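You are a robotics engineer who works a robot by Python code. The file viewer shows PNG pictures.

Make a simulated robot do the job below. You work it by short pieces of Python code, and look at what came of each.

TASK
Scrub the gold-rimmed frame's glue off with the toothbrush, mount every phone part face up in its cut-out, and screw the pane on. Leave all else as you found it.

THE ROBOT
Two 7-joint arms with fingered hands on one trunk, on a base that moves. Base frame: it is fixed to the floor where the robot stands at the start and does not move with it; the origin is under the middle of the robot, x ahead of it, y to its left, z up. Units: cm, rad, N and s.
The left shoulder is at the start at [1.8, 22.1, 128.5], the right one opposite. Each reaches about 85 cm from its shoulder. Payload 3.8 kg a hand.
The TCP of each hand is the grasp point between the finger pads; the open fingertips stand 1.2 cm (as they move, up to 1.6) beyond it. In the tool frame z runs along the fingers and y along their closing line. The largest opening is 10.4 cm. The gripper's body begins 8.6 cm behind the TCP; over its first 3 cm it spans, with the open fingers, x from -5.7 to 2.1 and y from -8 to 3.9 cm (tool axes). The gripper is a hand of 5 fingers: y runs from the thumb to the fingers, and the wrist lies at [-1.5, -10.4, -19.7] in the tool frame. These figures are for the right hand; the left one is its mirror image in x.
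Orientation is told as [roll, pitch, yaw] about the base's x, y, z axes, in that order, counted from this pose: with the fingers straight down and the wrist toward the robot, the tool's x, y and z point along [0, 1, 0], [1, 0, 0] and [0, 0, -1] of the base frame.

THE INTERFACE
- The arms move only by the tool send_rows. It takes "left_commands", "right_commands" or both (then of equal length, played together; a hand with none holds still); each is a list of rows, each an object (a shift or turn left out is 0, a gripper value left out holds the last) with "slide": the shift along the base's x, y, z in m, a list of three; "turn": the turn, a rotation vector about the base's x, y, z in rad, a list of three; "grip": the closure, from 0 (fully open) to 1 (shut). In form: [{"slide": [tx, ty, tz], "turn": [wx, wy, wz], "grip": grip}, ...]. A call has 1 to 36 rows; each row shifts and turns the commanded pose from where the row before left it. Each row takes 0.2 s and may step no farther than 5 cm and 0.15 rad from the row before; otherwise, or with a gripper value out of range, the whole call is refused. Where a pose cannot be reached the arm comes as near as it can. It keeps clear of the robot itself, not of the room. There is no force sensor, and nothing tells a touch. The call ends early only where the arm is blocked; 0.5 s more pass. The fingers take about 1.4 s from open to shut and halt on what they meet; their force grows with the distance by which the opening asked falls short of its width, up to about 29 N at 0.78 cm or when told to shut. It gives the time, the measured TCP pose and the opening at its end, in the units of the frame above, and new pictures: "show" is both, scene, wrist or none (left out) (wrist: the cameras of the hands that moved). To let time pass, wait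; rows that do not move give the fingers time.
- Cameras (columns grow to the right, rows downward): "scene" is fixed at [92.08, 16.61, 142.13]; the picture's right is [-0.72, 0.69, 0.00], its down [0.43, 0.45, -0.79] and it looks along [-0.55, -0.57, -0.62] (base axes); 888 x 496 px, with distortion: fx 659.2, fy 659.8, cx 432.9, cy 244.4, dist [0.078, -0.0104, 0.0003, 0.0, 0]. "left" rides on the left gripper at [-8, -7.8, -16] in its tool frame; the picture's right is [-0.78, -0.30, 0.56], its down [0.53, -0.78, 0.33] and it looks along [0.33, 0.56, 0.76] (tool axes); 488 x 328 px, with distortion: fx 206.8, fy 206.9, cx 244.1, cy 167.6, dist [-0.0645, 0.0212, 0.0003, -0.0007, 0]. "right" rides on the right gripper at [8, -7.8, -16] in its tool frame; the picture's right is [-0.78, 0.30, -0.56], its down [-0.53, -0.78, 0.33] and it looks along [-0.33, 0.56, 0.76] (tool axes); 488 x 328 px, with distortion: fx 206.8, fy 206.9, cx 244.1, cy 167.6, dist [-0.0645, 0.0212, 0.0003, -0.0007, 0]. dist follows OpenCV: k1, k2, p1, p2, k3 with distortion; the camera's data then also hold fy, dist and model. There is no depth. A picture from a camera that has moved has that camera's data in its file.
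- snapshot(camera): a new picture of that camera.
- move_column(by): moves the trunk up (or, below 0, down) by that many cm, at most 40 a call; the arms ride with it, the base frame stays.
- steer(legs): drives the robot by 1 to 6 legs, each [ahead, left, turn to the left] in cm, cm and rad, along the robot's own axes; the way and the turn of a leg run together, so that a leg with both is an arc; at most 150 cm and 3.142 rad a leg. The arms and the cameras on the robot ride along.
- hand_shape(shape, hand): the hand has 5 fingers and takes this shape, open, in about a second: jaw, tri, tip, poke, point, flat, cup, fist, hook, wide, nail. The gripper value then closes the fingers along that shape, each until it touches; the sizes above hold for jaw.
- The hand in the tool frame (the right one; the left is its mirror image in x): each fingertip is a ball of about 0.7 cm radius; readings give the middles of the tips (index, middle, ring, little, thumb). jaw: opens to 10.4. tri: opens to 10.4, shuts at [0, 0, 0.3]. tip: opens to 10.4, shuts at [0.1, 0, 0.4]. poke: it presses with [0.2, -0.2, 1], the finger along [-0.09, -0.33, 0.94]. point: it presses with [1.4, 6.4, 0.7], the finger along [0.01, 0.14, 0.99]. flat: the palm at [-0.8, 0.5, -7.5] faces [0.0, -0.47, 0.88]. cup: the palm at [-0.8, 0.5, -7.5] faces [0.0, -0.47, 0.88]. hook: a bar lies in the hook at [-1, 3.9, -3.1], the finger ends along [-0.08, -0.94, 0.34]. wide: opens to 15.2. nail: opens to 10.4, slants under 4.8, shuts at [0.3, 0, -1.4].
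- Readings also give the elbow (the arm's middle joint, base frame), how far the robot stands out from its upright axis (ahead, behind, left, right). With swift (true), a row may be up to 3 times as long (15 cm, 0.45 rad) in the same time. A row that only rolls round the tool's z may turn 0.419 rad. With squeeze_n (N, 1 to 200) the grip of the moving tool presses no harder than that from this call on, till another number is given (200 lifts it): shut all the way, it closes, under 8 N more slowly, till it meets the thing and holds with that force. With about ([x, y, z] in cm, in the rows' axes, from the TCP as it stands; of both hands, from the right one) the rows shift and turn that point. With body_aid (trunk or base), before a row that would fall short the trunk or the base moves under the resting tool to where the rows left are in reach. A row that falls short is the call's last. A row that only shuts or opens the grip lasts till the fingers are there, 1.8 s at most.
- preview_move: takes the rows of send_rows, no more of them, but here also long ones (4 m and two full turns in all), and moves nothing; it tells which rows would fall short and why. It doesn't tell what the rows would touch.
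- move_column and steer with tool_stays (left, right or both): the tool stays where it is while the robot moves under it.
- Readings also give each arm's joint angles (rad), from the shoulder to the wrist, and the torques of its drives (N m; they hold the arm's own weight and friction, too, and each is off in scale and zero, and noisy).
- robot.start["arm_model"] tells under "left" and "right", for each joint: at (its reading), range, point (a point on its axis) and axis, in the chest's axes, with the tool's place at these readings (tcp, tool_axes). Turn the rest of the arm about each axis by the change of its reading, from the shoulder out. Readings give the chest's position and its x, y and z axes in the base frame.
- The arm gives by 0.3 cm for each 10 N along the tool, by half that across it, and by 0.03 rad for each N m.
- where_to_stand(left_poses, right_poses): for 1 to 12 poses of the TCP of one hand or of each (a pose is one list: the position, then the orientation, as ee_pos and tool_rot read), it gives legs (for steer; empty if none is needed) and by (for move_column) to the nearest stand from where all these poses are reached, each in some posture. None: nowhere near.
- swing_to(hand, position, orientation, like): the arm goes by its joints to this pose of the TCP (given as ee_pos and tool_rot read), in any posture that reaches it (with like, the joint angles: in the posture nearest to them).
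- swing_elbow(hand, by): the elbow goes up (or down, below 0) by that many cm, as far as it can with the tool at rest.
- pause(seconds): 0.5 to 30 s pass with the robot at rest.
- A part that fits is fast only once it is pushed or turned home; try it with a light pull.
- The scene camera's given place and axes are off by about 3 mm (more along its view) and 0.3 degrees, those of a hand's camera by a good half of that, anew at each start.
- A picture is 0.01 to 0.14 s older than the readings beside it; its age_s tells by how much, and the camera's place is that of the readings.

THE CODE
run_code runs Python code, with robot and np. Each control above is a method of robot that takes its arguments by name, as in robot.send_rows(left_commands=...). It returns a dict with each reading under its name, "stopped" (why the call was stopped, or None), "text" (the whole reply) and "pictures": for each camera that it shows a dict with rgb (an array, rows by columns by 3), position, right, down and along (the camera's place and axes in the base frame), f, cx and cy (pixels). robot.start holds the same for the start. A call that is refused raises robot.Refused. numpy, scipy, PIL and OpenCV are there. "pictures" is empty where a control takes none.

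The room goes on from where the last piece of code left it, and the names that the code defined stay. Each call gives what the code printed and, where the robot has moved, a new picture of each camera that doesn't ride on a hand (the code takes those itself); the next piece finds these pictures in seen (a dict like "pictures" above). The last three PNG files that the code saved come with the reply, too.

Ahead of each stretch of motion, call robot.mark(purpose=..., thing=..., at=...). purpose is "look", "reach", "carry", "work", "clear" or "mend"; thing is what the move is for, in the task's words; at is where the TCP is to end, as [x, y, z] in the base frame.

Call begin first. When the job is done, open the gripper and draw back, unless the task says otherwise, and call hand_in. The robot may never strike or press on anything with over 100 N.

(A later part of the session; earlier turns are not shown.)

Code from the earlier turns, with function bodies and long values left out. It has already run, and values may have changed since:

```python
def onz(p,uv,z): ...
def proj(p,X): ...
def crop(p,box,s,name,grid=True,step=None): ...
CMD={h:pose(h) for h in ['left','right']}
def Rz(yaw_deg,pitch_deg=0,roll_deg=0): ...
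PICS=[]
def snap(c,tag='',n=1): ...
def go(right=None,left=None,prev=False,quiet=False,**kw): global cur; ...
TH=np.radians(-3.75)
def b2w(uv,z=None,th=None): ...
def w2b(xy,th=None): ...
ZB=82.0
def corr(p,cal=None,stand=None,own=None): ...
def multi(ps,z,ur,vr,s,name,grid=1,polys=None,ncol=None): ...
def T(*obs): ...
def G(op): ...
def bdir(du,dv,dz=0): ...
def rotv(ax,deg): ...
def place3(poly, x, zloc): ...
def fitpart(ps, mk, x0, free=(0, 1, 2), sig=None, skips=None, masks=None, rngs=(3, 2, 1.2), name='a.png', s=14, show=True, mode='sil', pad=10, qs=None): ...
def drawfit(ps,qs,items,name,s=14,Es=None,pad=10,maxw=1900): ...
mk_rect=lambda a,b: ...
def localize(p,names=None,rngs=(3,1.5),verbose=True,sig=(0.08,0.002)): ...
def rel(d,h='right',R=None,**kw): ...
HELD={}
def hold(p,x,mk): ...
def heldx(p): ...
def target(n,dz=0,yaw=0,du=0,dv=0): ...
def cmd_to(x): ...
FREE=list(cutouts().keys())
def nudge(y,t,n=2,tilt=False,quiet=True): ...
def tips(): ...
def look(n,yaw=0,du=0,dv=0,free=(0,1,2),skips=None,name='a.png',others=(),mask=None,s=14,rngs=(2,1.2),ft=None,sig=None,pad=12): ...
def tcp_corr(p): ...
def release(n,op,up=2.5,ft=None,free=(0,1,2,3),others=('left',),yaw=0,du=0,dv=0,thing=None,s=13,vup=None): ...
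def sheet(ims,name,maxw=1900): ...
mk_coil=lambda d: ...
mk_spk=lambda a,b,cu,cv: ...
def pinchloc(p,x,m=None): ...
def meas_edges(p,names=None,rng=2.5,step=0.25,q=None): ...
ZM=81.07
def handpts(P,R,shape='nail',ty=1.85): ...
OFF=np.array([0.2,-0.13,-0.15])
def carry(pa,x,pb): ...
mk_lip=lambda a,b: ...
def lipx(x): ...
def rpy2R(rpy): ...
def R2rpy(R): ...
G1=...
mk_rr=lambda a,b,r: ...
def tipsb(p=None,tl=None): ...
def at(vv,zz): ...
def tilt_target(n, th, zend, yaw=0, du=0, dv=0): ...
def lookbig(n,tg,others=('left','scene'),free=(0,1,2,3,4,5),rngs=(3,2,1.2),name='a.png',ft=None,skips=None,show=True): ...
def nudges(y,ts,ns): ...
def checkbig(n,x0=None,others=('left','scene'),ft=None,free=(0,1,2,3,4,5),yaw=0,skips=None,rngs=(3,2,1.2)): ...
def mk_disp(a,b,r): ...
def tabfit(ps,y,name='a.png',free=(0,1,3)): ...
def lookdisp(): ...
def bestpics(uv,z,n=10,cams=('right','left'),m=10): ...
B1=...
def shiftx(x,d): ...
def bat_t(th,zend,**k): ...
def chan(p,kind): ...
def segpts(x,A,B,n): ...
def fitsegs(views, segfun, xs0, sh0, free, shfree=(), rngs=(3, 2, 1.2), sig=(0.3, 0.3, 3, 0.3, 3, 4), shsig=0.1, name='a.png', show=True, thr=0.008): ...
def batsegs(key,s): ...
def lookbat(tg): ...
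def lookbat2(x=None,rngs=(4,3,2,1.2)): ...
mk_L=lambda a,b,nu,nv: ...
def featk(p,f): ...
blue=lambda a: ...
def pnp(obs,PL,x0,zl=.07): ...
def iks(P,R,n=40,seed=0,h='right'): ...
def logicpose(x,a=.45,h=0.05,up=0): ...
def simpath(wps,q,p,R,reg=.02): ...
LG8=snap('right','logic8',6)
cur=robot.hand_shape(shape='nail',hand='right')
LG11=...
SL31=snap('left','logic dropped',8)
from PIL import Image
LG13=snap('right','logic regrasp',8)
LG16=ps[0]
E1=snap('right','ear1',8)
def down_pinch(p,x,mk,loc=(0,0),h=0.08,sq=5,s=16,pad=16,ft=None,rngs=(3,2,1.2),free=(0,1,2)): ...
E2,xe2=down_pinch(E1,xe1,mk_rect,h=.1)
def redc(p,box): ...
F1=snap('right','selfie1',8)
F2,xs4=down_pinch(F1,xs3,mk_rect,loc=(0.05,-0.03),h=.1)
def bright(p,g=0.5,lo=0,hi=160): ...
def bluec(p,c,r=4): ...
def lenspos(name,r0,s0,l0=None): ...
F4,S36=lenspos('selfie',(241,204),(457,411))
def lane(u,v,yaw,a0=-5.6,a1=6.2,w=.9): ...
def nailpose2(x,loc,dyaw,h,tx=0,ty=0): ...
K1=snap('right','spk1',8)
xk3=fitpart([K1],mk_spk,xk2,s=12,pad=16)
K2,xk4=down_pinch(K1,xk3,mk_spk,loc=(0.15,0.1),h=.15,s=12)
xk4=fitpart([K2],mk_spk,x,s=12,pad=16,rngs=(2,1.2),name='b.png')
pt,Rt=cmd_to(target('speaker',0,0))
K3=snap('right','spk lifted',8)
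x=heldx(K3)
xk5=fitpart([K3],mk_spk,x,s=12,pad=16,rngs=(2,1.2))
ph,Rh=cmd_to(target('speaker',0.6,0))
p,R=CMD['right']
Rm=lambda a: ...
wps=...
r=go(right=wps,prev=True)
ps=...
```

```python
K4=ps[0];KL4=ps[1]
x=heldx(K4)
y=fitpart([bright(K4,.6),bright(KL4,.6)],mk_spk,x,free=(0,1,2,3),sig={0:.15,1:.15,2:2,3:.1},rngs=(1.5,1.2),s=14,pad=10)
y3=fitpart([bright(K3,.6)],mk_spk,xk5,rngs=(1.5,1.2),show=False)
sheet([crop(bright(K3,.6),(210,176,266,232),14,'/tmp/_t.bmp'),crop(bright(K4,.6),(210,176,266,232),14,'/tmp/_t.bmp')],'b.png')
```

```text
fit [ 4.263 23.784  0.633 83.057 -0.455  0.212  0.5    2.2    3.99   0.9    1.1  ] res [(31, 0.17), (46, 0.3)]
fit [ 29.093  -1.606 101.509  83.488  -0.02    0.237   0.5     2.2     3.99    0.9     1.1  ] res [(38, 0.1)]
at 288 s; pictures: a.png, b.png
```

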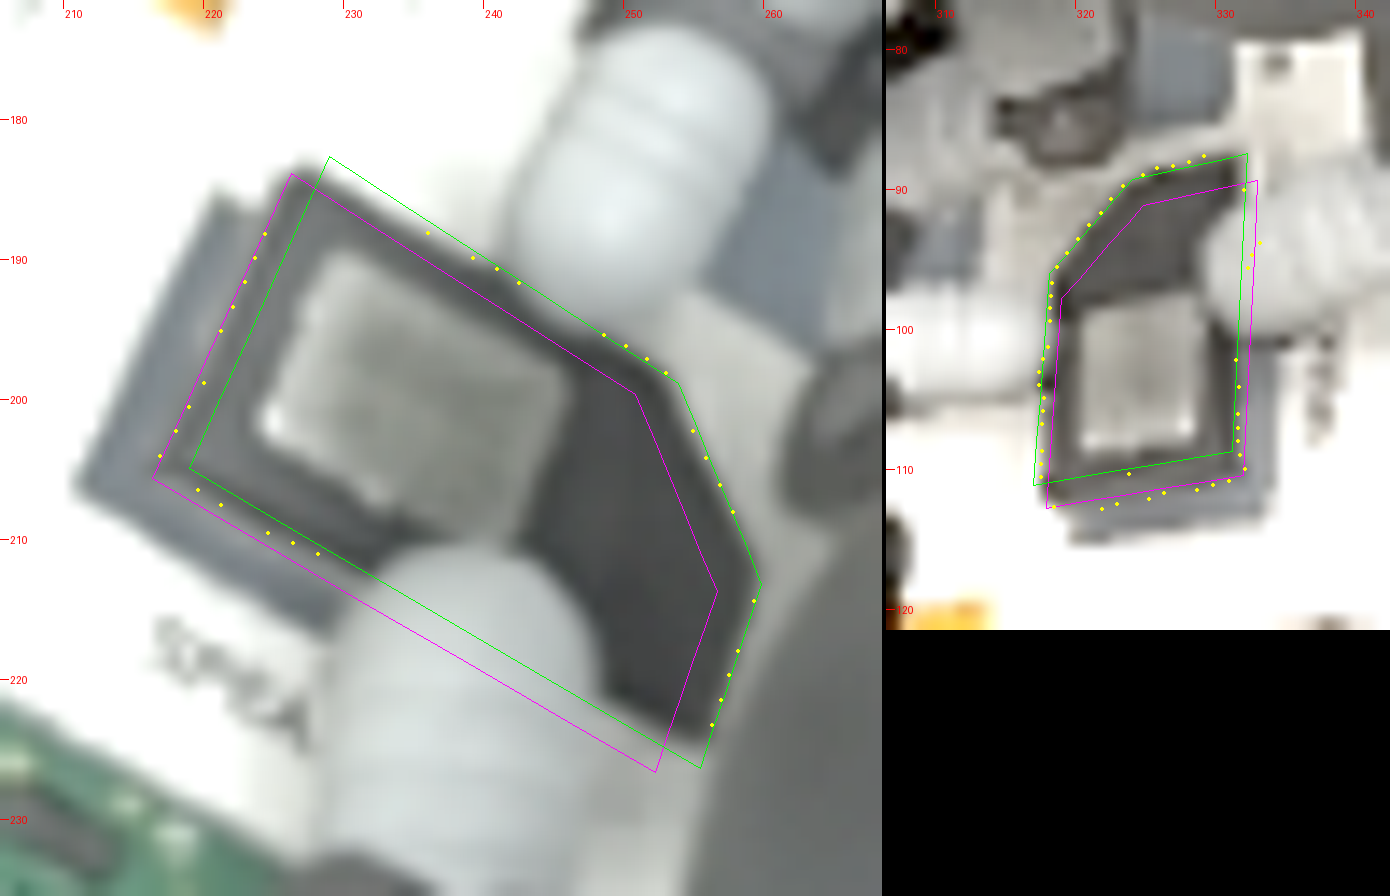

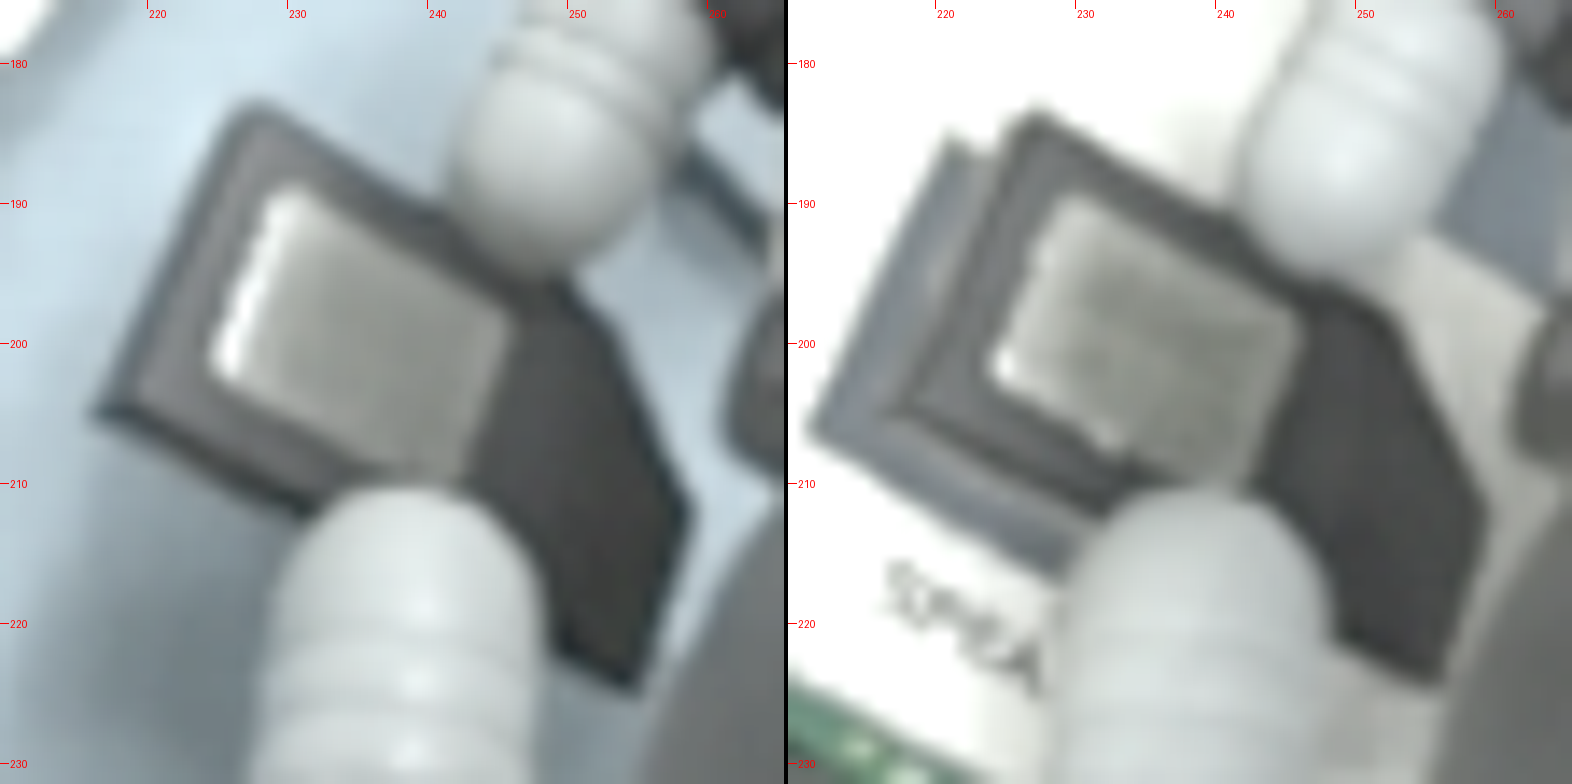

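```python
y[:4]=[4.25,23.81,.7,83.08]
hold(K4,y,mk_spk)
nudge(y,target('speaker',0.06,0),3)
def look2(n,yaw=0,others=('left',),s=14,pad=10,g=.6):
    p=snap('right','look '+n,8);nm=[k for k in FREE if k!=n];localize(p,nm);ps=[p]
    for c in others:
        q=snap(c,'look '+n,8)
        if c=='left': localize(q,nm)
        ps.append(q)
    x=heldx(p);t=target(n,0,yaw);mk=HELD['mk']
    print('carried',np.round(x[:6],3),'to go',np.round(t[:3]-x[:3],3),round(x[3]-ZB,3))
    drawfit([bright(q,g,0,200) for q in ps],[corr(q) for q in ps],[(mk(*x[7:]),x[6],x),(mk(*x[7:]),0,t)],'a.png',s,pad=pad)
    return ps,x
ps,y=look2('speaker');tips()
```

```text
in tool [ 0.119 -0.072 -0.565]
loc right 212 res 0.05 [-0.081  0.019  0.142] [-0.008  0.079  0.103]
loc left 199 res 0.08 [ 0.037 -0.039  0.026] [ 0.052 -0.029  0.057]
carried [ 4.12  23.95   0.223 82.447 -0.475  0.215] to go [ 0.01   0.027 -0.223] 0.034
tips [0.31, 1.45, -1.32] [0.3, -1.72, -1.55] gap 3.17
at 289 s; pictures: scene, a.png
```

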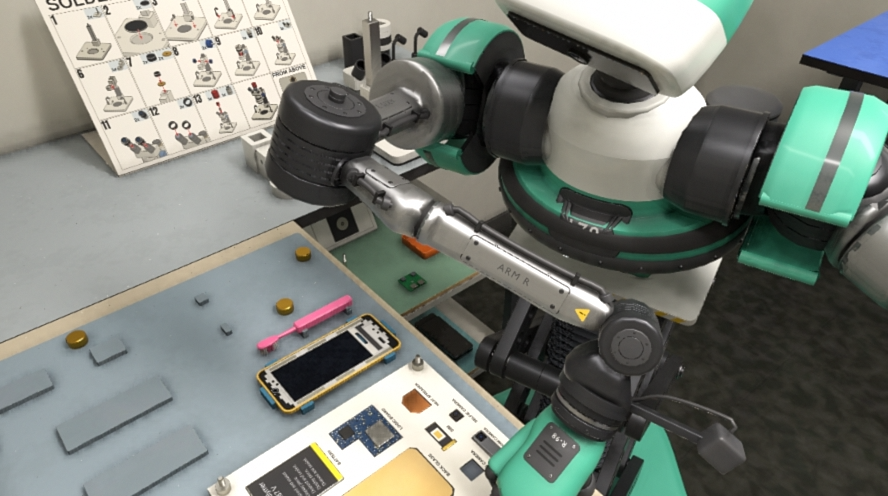

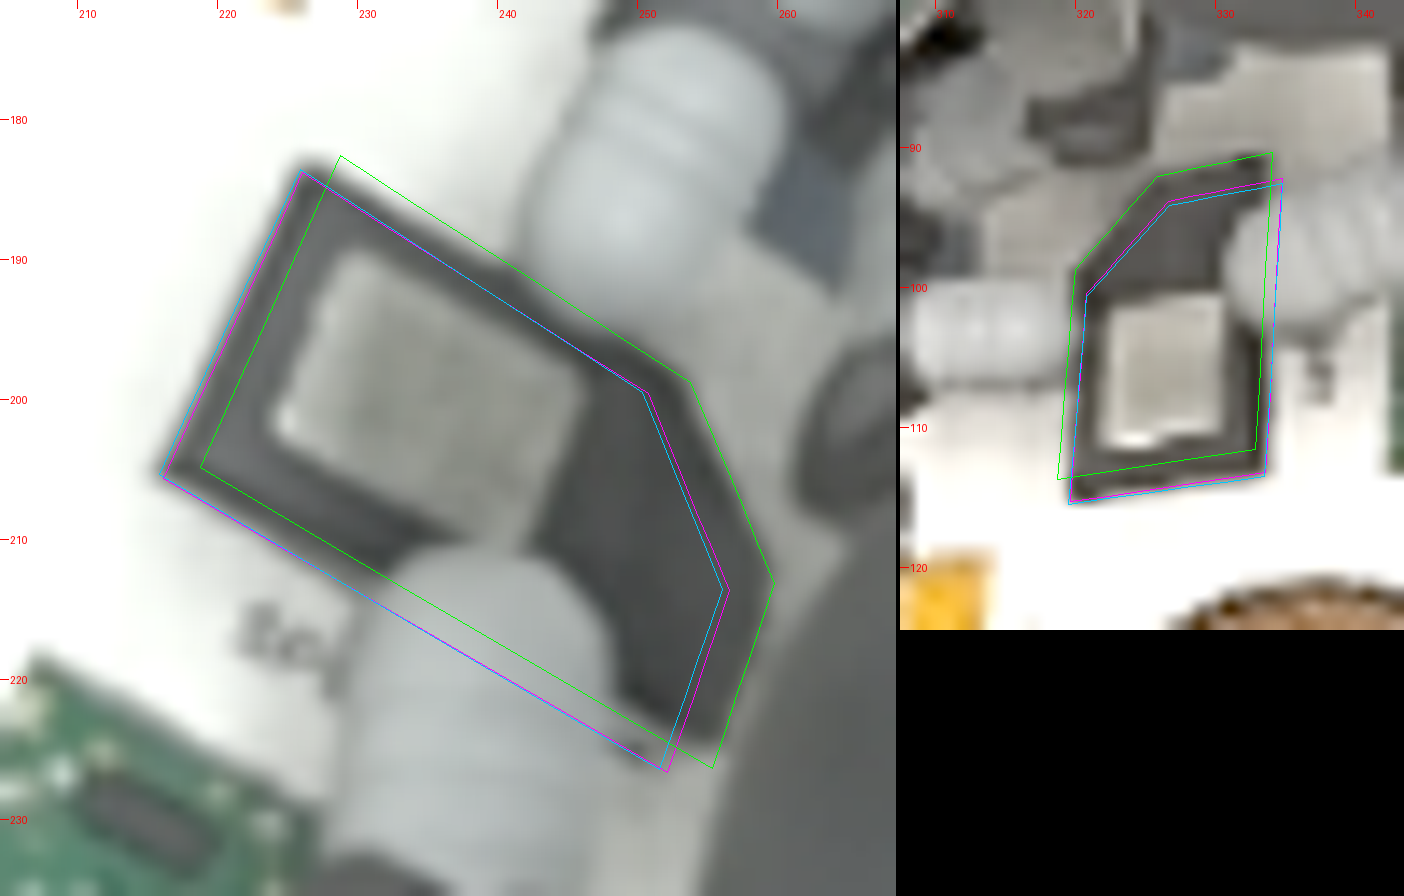

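```python
rel(bdir(0,0.02,-0.11),n=1,quiet=True)
pc=release('speaker',2.9,thing='speaker',others=('left',),s=12)
```

```text
grip 290.5 open 3.12 [0.2, 2.42, -1.36] [-0.93, -0.34, -4.68] [0.21, -2.26, -1.42] pos [62.29, 0.41, 81.71] None
at 292 s; pictures: scene, b.png
```

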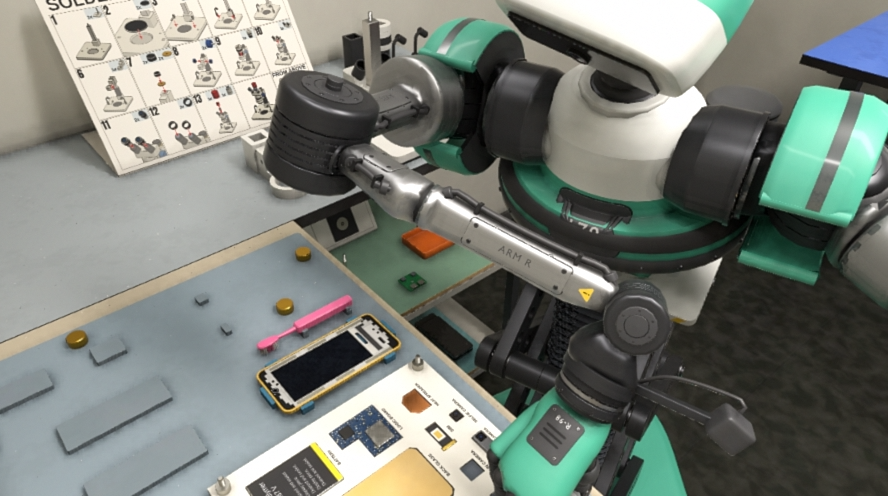

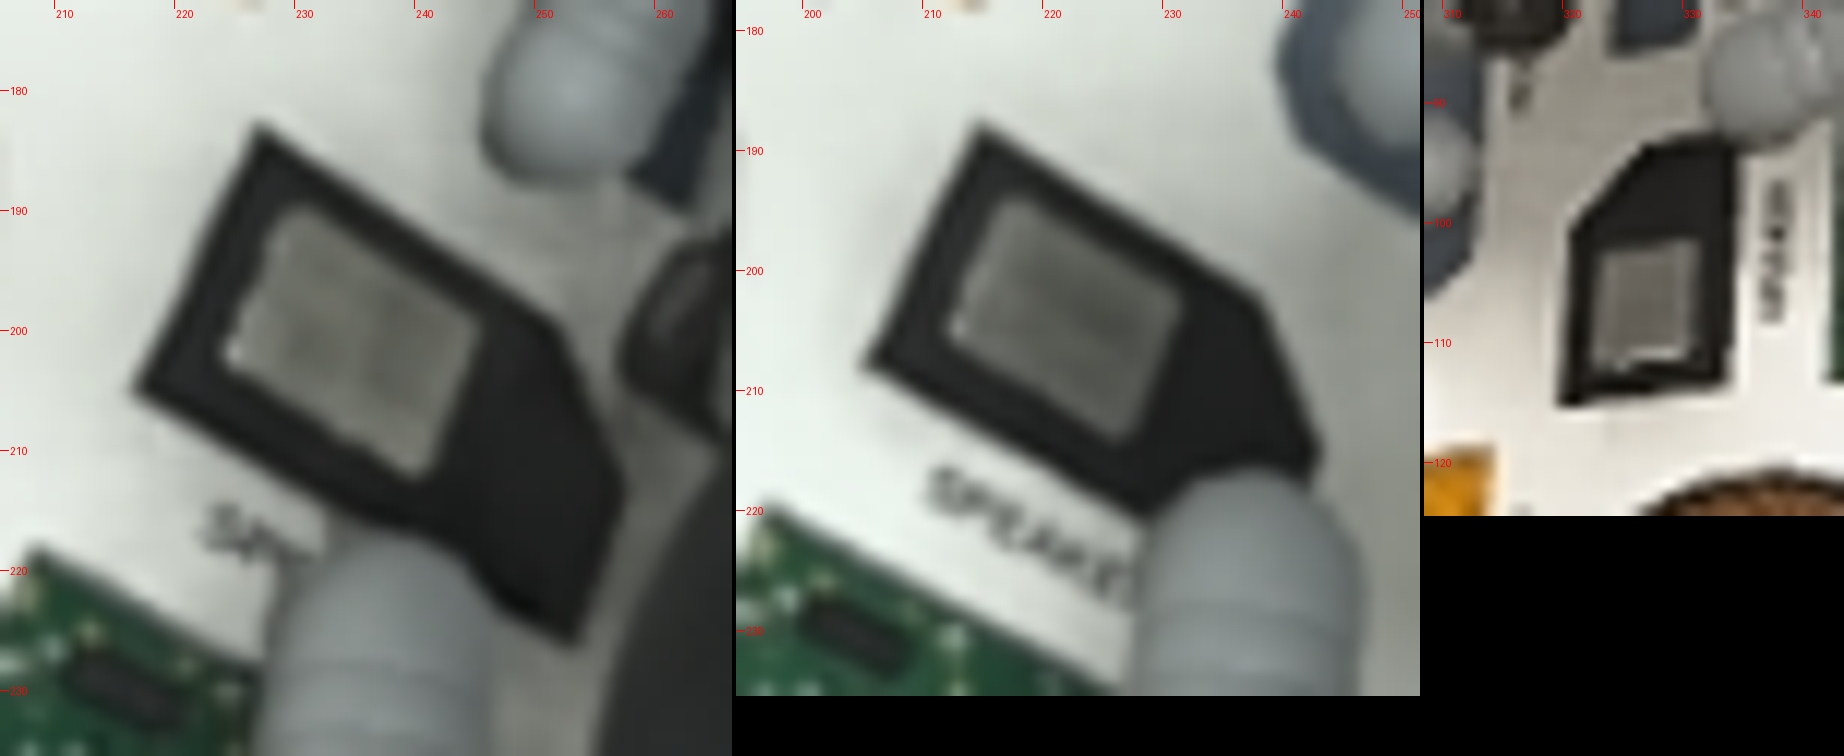

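```python
c0=place3(np.array([[0,0.6]]),xk3,0)[0][0];cb=w2b(c0)
a=fitpart([PICS[65],K1,PICS[185],E1],mk_rect,[cb[0],cb[1],101,81.65,0,0,0.0001,1.35,1.85],free=(0,1,2,3,7,8),rngs=(2,1.2),s=10,name='a.png')
b=fitpart([pc[0],pc[1],pc[2]],mk_rect,[4.13,24.58,0,82.7,0,0,0.0001,a[7],a[8]],free=(0,1,2,3,4,5),sig={4:6,5:6},rngs=(2,1.2),s=12,name='b.png')
print(a[3]-ZM,b[3]-ZB)
```

```text
fit [ 28.51   -1.887 101.678  81.794   0.      0.      0.      1.295   1.826] res [(28, 0.11), (28, 0.08), (29, 0.14), (19, 0.33)]
fit [ 4.069 24.751  0.086 82.8    0.338 -3.022  0.     1.295  1.826] res [(32, 0.1), (31, 0.06), (27, 0.12)]
0.7235179027032217 0.38676047957520154
at 292 s; pictures: a.png, b.png
```

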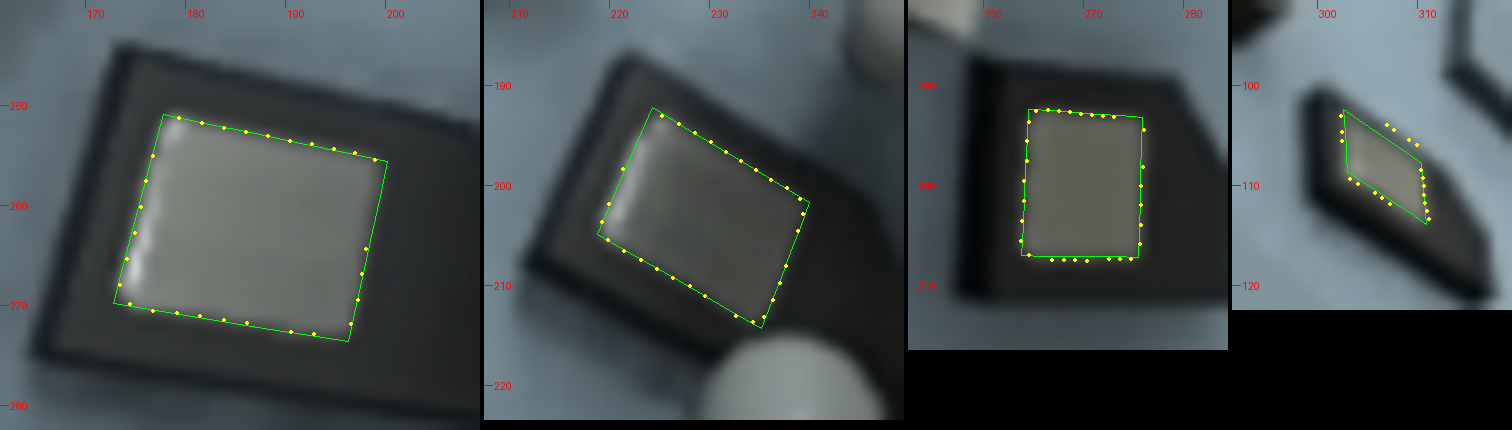

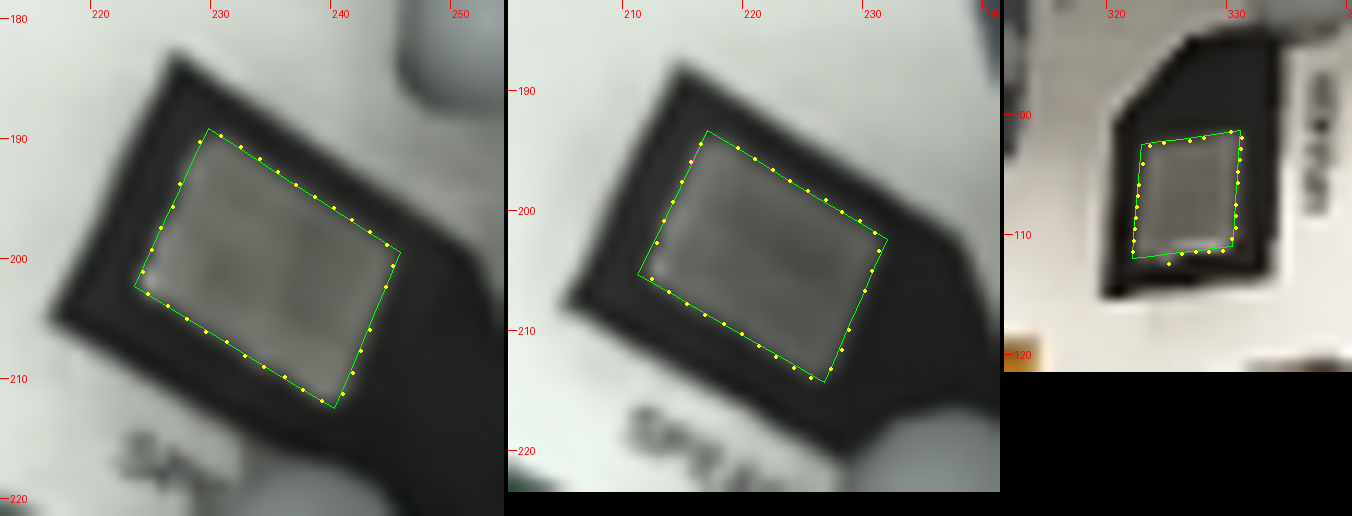

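```python
FREE.remove('speaker')
bp=bestpics((40.4,-21.3),81.3,16)
multi([F1,F2,B1,G1,PICS[123],K1],81.4,(36,46),(-26,-16),50,'a.png',ncol=3)
Image.fromarray(F1['rgb']).resize((1464,984),Image.BICUBIC).save('b.png')
```

```text
(24.1, 123, 'right', 'glass8', [289.0, 291.0])
(24.1, 125, 'right', 'glass9', [290.0, 291.0])
(24.9, 121, 'right', 'glass7', [279.0, 292.0])
(24.9, 122, 'right', 'glass7', [278.0, 292.0])
(24.9, 127, 'right', 'glass10', [282.0, 290.0])
(24.9, 163, 'right', 'bat2', [267.0, 175.0])
(25.7, 243, 'right', 'pinched', [291.0, 149.0])
(26.1, 161, 'right', 'bat1', [257.0, 180.0])
(26.5, 242, 'right', 'selfie1', [282.0, 152.0])
(26.6, 113, 'right', 'glass4', [309.0, 296.0])
(26.6, 115, 'right', 'glass5', [309.0, 296.0])
(26.7, 111, 'right', 'glass3', [308.0, 297.0])
(27.8, 110, 'right', 'glass2', [296.0, 295.0])
(28.0, 119, 'right', 'glass6', [294.0, 293.0])
(28.1, 117, 'right', 'glass6', [294.0, 293.0])
(29.4, 108, 'right', 'glass1', [282.0, 299.0])
at 292 s; pictures: a.png, b.png
```

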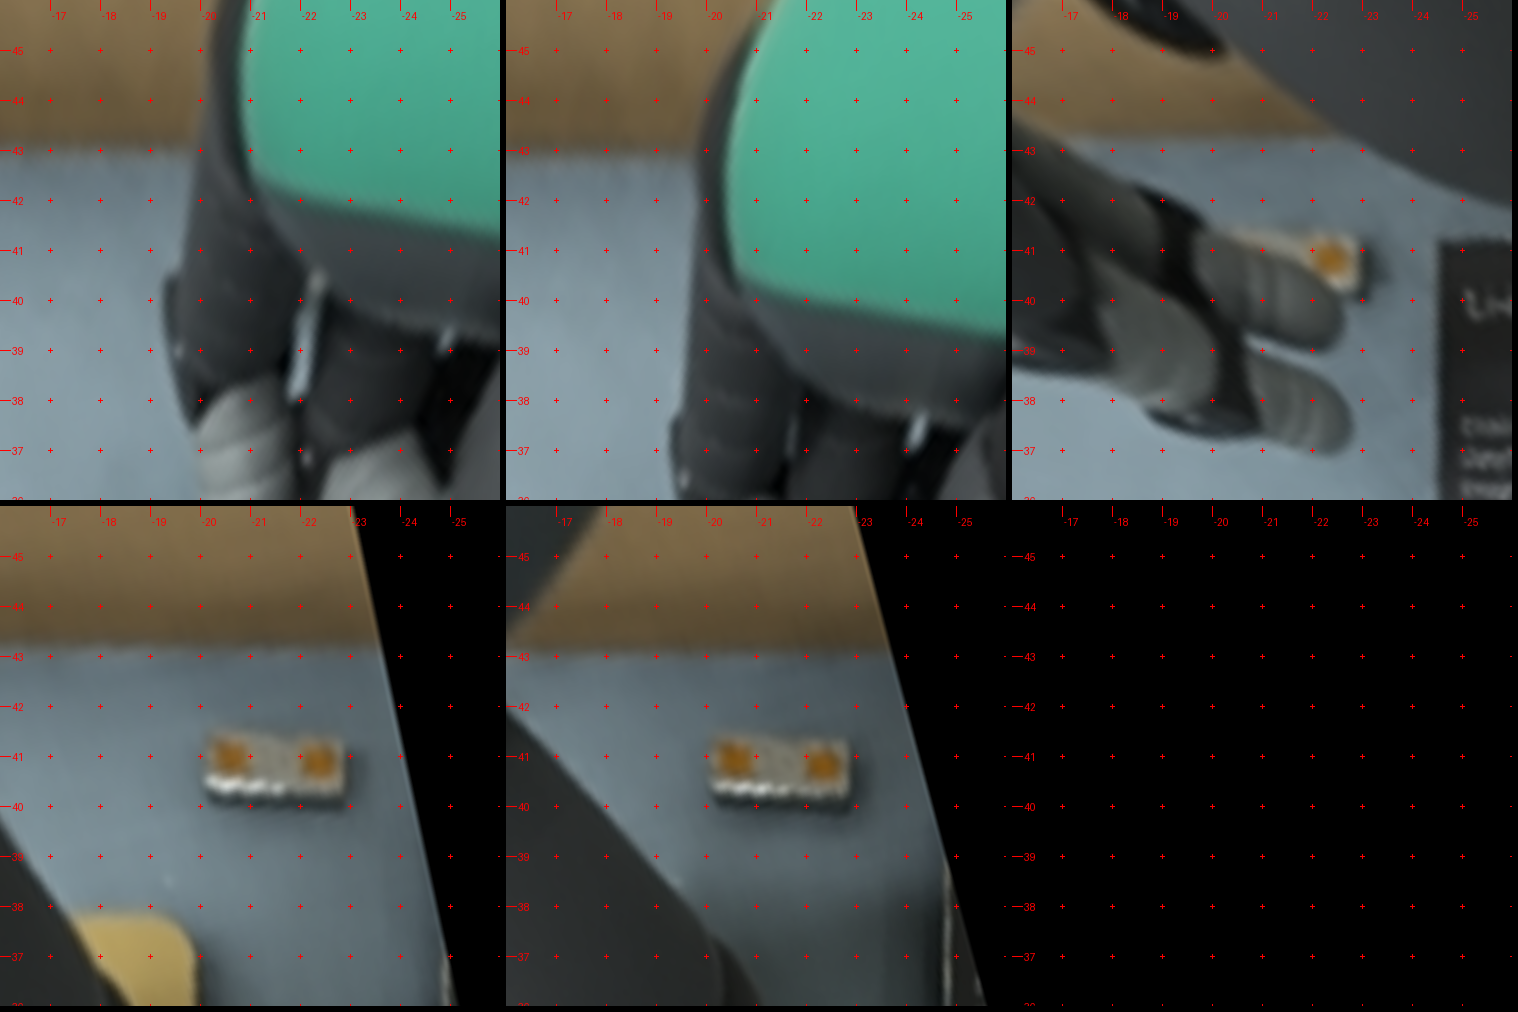

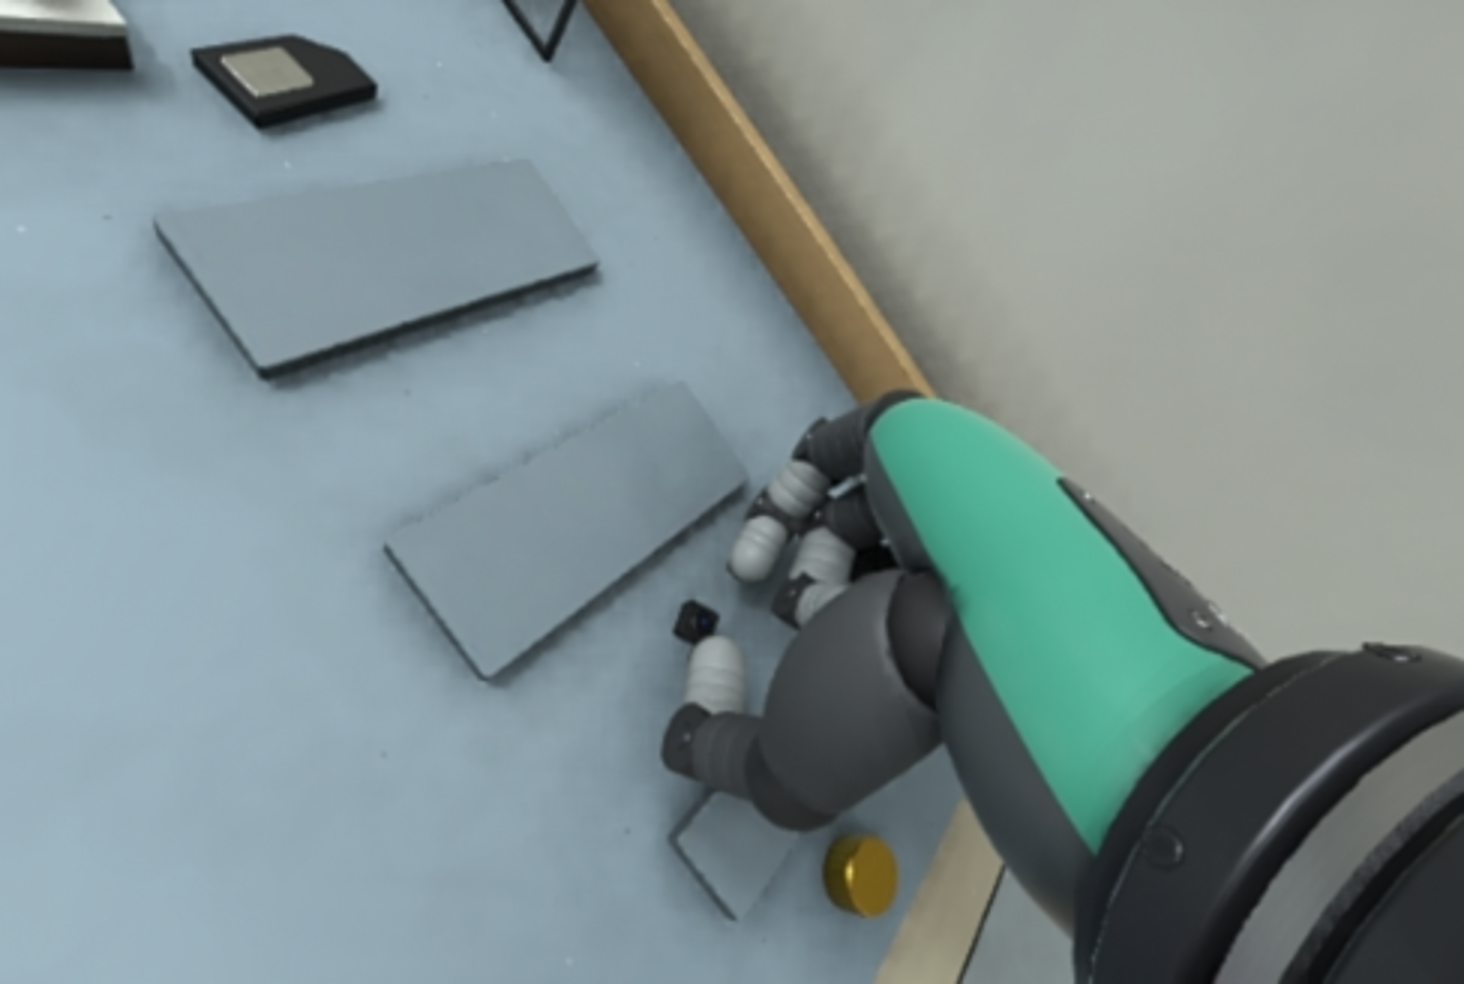

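```python
xz=fitpart([G1,PICS[123],PICS[125],PICS[113],LG8],mk_rect,[40.55,-21.5,-2,ZM,0,0,.45,1.1,2.79],free=(0,1,2,6),s=12,pad=8,name='a.png')
P76,R76=tcp_corr(PICS[76]);print('sim grasp axes',np.round(R76,2))
def uzprofile(p,v,n=400):
    q=corr(p);cb=w2b(q['position']);cz=q['position'][2]
    zs=np.linspace(79,92,n);X=np.array([b2w([43,v],z) for z in zs]);uv=proj(q,X)
    from scipy.ndimage import map_coordinates
    col=np.stack([map_coordinates(p['rgb'][...,k].astype(float),[uv[:,1],uv[:,0]],order=1) for k in range(3)],1)
    rb=col[:,0]-col[:,2];m=rb>(rb.max()+np.percentile(rb,40))/2
    i=np.where(m)[0];return cb[0],cz,zs[i[0]],zs[i[-1]]
for nm,p,v in [('F1',F1,-8),('G1',G1,-20),('123',PICS[123],-20),('LG8',LG8,-20),('SL31',SL31,-8),('LG16',LG16,-8),('K1',K1,12),('F4',F4,5),('K4',K4,20)]:
    try: print(nm,np.round(uzprofile(p,v),2))
    except Exception as e: print(nm,e)
```

```text
fit [ 40.923 -21.573 -11.372  81.07    0.      0.      0.139   1.1     2.79 ] res [(24, 0.23), (13, 0.12), (21, 0.19), (19, 0.23), (24, 0.28)]
sim grasp axes [[ 0.85  0.51  0.11]
 [ 0.5  -0.86  0.07]
 [ 0.13 -0.   -0.99]]
F1 [19.89 97.76 81.67 84.73]
G1 [ 20.12 102.46  79.03  85.06]
123 [23.74 98.2  79.03 84.6 ]
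LG8 [  8.29 100.77  81.8   84.8 ]
SL31 [ -4.26 112.04  81.74  84.64]
LG16 [ 2.32 97.98 81.7  84.57]
K1 [22.82 98.34 85.71 92.  ]
F4 [-6.07 98.1  83.37 84.44]
K4 [-2.28 98.97 81.54 84.51]
at 292 s; pictures: a.png
```

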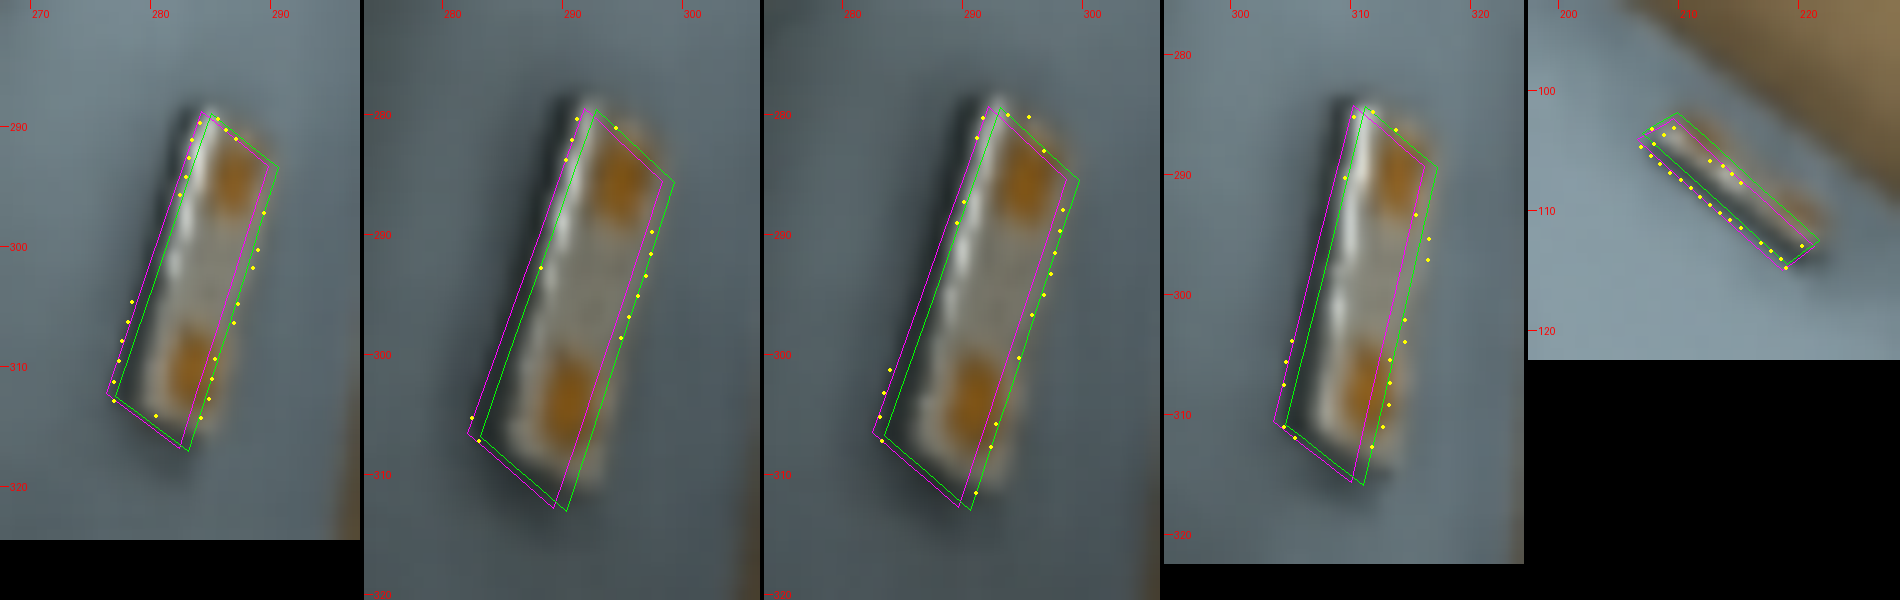

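```python
def orc(p,c,r=4):
    x0,y0=int(round(c[0])),int(round(c[1]));a=p['rgb'].astype(float)[y0-r:y0+r+1,x0-r:x0+r+1]
    d=a[...,0]-a[...,2];w=np.clip(d-(d.max()*.55+np.percentile(d,20)*.45),0,None)
    yy,xx=np.mgrid[y0-r:y0+r+1,x0-r:x0+r+1];return np.array([(xx*w).sum(),(yy*w).sum()])/w.sum()
cand=[G1,PICS[123],PICS[113],LG8,LG11,E1,E2,LG16,LG13]
for dv in (-20.58,-22.33):
    ob=[]
    for p in cand:
        c=proj(corr(p),b2w([40.7,dv],81.55))
        if 6<c[0]<480 and 6<c[1]<320:
            a=p['rgb'][int(round(c[1])),int(round(c[0]))].astype(int)
            print(p['tag'],np.round(c,1),a)
            if a[0]-a[2]>15: ob.append((p,orc(p,c,4 if p in (G1,) or p['tag'].startswith('glass') else 2)))
    print(T(*ob))
```

```text
glass1 [286.5 293.6] [129  91  37]
glass8 [294.6 284.9] [123  83  22]
Traceback (most recent call last):
  File "code209", line 13, in <module>
    if a[0]-a[2]>15: ob.append((p,orc(p,c,4 if p in (G1,) or p['tag'].startswith('glass') else 2)))
                                               ^^^^^^^^^^
ValueError: The truth value of an array with more than one element is ambiguous. Use a.any() or a.all()
at 292 s; pictures: none, as the robot has not moved
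```

```python
BZ=[]
for dv in (-20.58,-22.33):
    ob=[]
    for p in cand:
        c=proj(corr(p),b2w([40.7,dv],81.55))
        if 6<c[0]<480 and 6<c[1]<320:
            a=p['rgb'][int(round(c[1])),int(round(c[0]))].astype(int)
            print(p['tag'],np.round(c,1),a)
            if a[0]-a[2]>15: ob.append((p,orc(p,c,5 if p['tag'].startswith('glass') else 2)))
    BZ.append(T(*ob));print(BZ[-1])
```

```text
glass1 [286.5 293.6] [129  91  37]
glass8 [294.6 284.9] [123  83  22]
glass4 [313.5 289.5] [135  96  40]
logic8 [210.3 103.8] [155 152 141]
logic11 [373.3 224.6] [109 178 159]
ear1 [353.3 256.1] [ 51 117  98]
pinched [363.1 257.4] [ 58 128 107]
look logic [365.7 131.6] [89 86 79]
logic regrasp [363.2 157.3] [85 80 68]
(array([ 95.665, -46.691,  81.601]), array([ 40.724, -20.672]), [0.03, 0.02, 0.01, 0.03])
glass1 [283.6 309.7] [132  92  34]
glass8 [291.1 303.8] [124  83  23]
glass4 [311.6 307.5] [139  95  33]
logic8 [218.7 109.9] [122 108  85]
logic11 [373.7 235.7] [ 91 162 143]
ear1 [353.4 269.9] [48 59 56]
pinched [363.6 271.8] [45 94 79]
look logic [370.  136.1] [78 77 69]
logic regrasp [367.8 162.8] [81 78 68]
(array([ 95.126, -48.434,  81.897]), array([ 40.309, -22.448]), [0.06, 0.02, 0.02, 0.07])
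at 292 s; pictures: none, as the robot has not moved
```

```python
xz=np.array([40.7,-21.45,-4,ZM,0,0,.45,1.1,2.79])
Rd=Rz(np.degrees(TH)-2);Rd=rotv(Rd[:,0],2.5)@Rd
tipl=np.array([.5,5.85,.3])
p1=b2w([41.9,-21.5],ZM+0.7+2.6)-Rd@tipl-OFF
robot.mark(purpose='reach',thing='buzzer',at=[float(a) for a in p1+OFF+[.3,0,-2.5]])
p,R=CMD['right']
wps=[dict(p=p+[2,-3,2.5],n=1),dict(p=p1+[-4,5,2],R=Rd,g0=G(2.9),g=0),dict(p=p1+[-.7,.5,.8],n=2),dict(p=p1,n=2)]
r=go(right=wps,prev=True)
if 'every row' in r['text']:
    go(right=wps);print(cur['right_fingertips'])
    Z2=snap('right','buzz1',10);localize(Z2,FREE)
    crop(Z2,(200,90,340,250),7,'a.png');print(tipsb(Z2))
```

```text
preview 17 every row is in reach
right fingertips at the last pose, as now bent (base frame): [[93.2, -47.5, 86.3], [90.7, -48.4, 89.7], [90.3, -49.9, 90.6], [90.1, -51.0, 91.2], [88.8, -47.1, 86.6]]
right t 295.4 pos [ 90.98 -47.63  84.86] err [ 0.25 -0.28 -0.21] rpy [-0.2  2.7 -5.7] open 9.22 elbow [51.96, -62.65, 107.47] q [2.208, 1.23, -2.002, 1.56, 1.279, -1.031, 0.782] chest [24.55, -19.48, 105.36]
[[-0.06, 5.82, 0.14], [-0.93, -0.34, -4.68], [-2.49, -0.65, -5.63], [-3.56, -0.77, -6.19], [-0.05, -5.9, 0.25]]
few edges
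   index [ 42.09 -22.04] 84.53 [-0.06  5.82  0.14]
   middle [ 36.14 -22.72] 89.64 [-0.93 -0.34 -4.68]
   thumb [ 30.38 -21.69] 84.97 [-0.05 -5.9   0.25]
[[ 96.933 -48.152  84.533]
 [ 90.948 -48.415  89.636]
 [ 90.529 -49.938  90.604]
 [ 90.33  -50.992  91.172]
 [ 85.28  -46.978  84.967]]
at 296 s; pictures: scene, a.png
```

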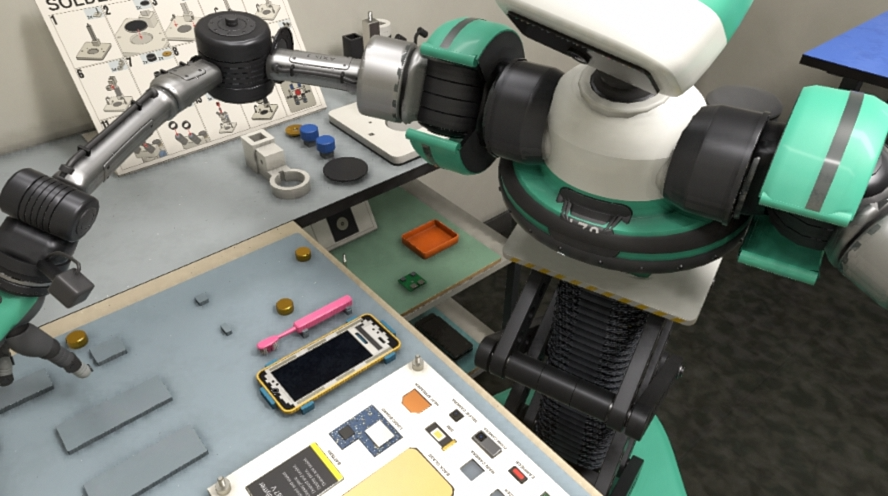

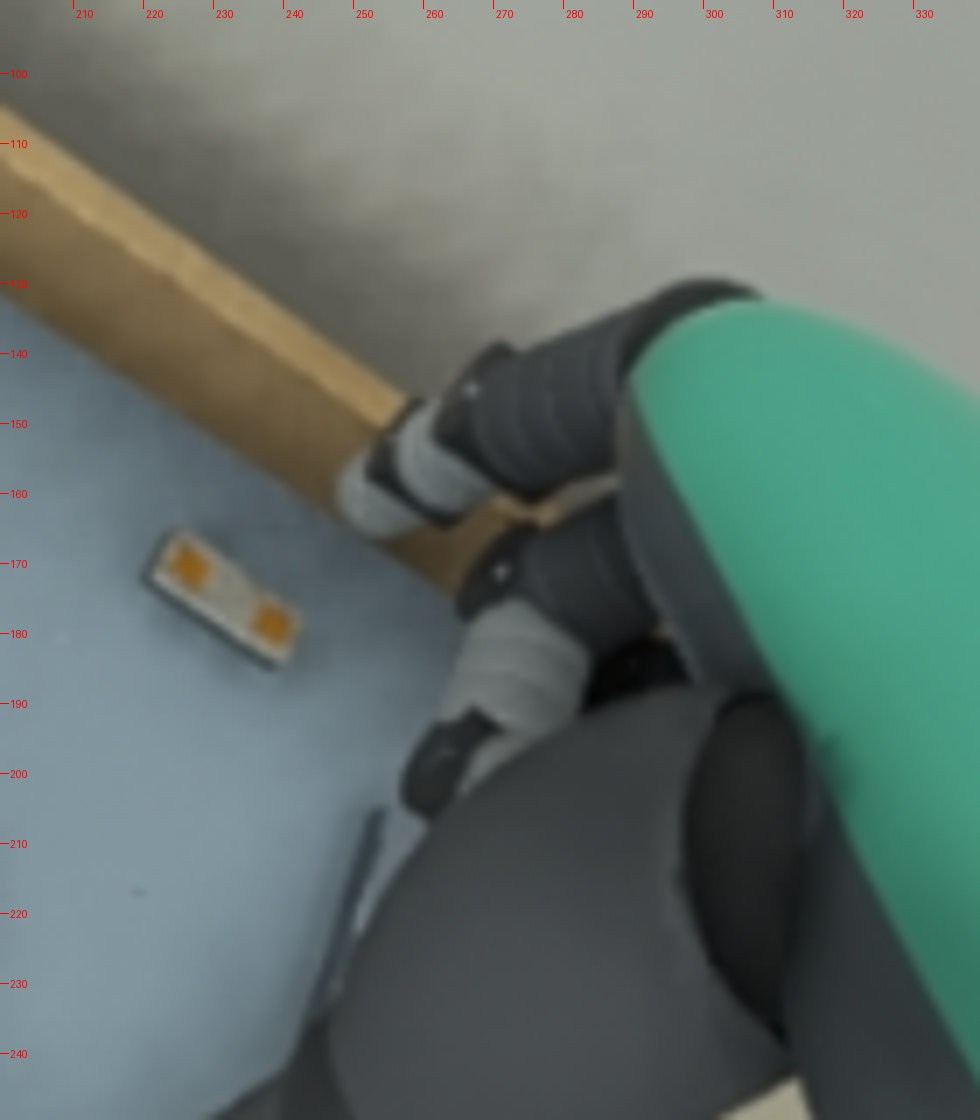

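```python
d1=orc(Z2,(226.5,170),4);d2=orc(Z2,(238.5,178.5),4)
print(w2b(onz(corr(Z2),np.array([d1,d2]),81.57)))
print(T((Z2,d1),(G1,orc(G1,(286.5,293.6),5)),(PICS[123],orc(PICS[123],(294.6,284.9),5))))
print(T((Z2,d2),(G1,orc(G1,(283.6,309.7),5)),(PICS[123],orc(PICS[123],(291.1,303.8),5))))
multi([Z2],81.52,(37,45),(-25.5,-18),120,'a.png')
```

```text
[[ 40.847 -20.675]
 [ 40.739 -22.399]]
(array([ 95.772, -46.69 ,  81.531]), array([ 40.83 , -20.663]), [0.04, 0.01, 0.04])
(array([ 95.54 , -48.4  ,  81.536]), array([ 40.72 , -22.385]), [0.04, 0.01, 0.05])
at 296 s; pictures: a.png
```

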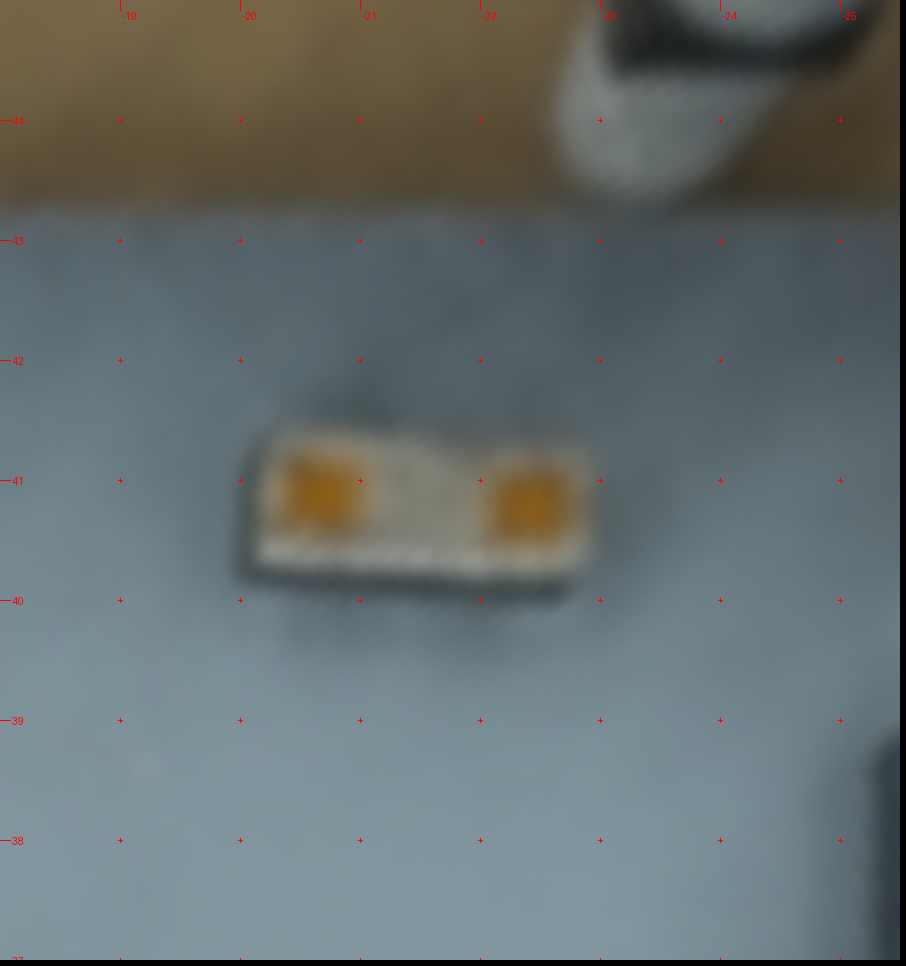

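```python
tp=tipsb(Z2)[0]
a=b2w([42.3,-21.62],ZM+.85)-tp;b=b2w([38.0,-21.35],ZM+.85)-tp
p,R=CMD['right']
go(right=[dict(p=p+a*[1,1,.5],n=2),dict(p=p+a,n=2)])
Z3=snap('right','buzz2',8);tipsb(Z3)
robot.mark(purpose='work',thing='buzzer',at=[float(k) for k in p+b+OFF])
go(right=[dict(p=p+b,n=7)])
Z4=snap('right','buzz3',10);tipsb(Z4)
sheet([crop(Z3,(205,135,285,215),10,'/tmp/_t.bmp'),crop(Z4,(205,135,285,215),10,'/tmp/_t.bmp')],'a.png')
```

```text
index [ 42.09 -22.04] 84.53 [-0.06  5.82  0.14]
   middle [ 36.14 -22.72] 89.64 [-0.93 -0.34 -4.68]
   thumb [ 30.38 -21.69] 84.97 [-0.05 -5.9   0.25]
right t 299.3 pos [ 91.16 -47.27  82.4 ] err [ 0.19 -0.32 -0.06] rpy [-0.2  2.7 -5.8] open 9.22 elbow [52.42, -62.37, 106.98] q [2.154, 1.216, -2.011, 1.555, 1.25, -0.981, 0.82] chest [24.53, -19.48, 105.36]
   index [ 42.15 -21.63] 81.91 [-0.06  5.82  0.14]
   middle [ 36.2  -22.31] 87.01 [-0.93 -0.34 -4.68]
   thumb [ 30.44 -21.28] 82.34 [-0.05 -5.9   0.25]
right t 301.6 pos [ 86.98 -46.56  82.35] err [ 0.28 -0.18 -0.11] rpy [-0.2  2.6 -5.8] open 9.22 elbow [49.3, -64.69, 106.17] q [2.173, 1.342, -1.995, 1.763, 1.157, -1.045, 0.906] chest [24.53, -19.48, 105.36]
   index [ 37.88 -21.4 ] 81.77 [-0.06  5.82  0.14]
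   middle [ 31.92 -22.06] 86.87 [-0.93 -0.34 -4.68]
   thumb [ 26.17 -21.01] 82.2 [-0.05 -5.9   0.25]
at 302 s; pictures: scene, a.png
```

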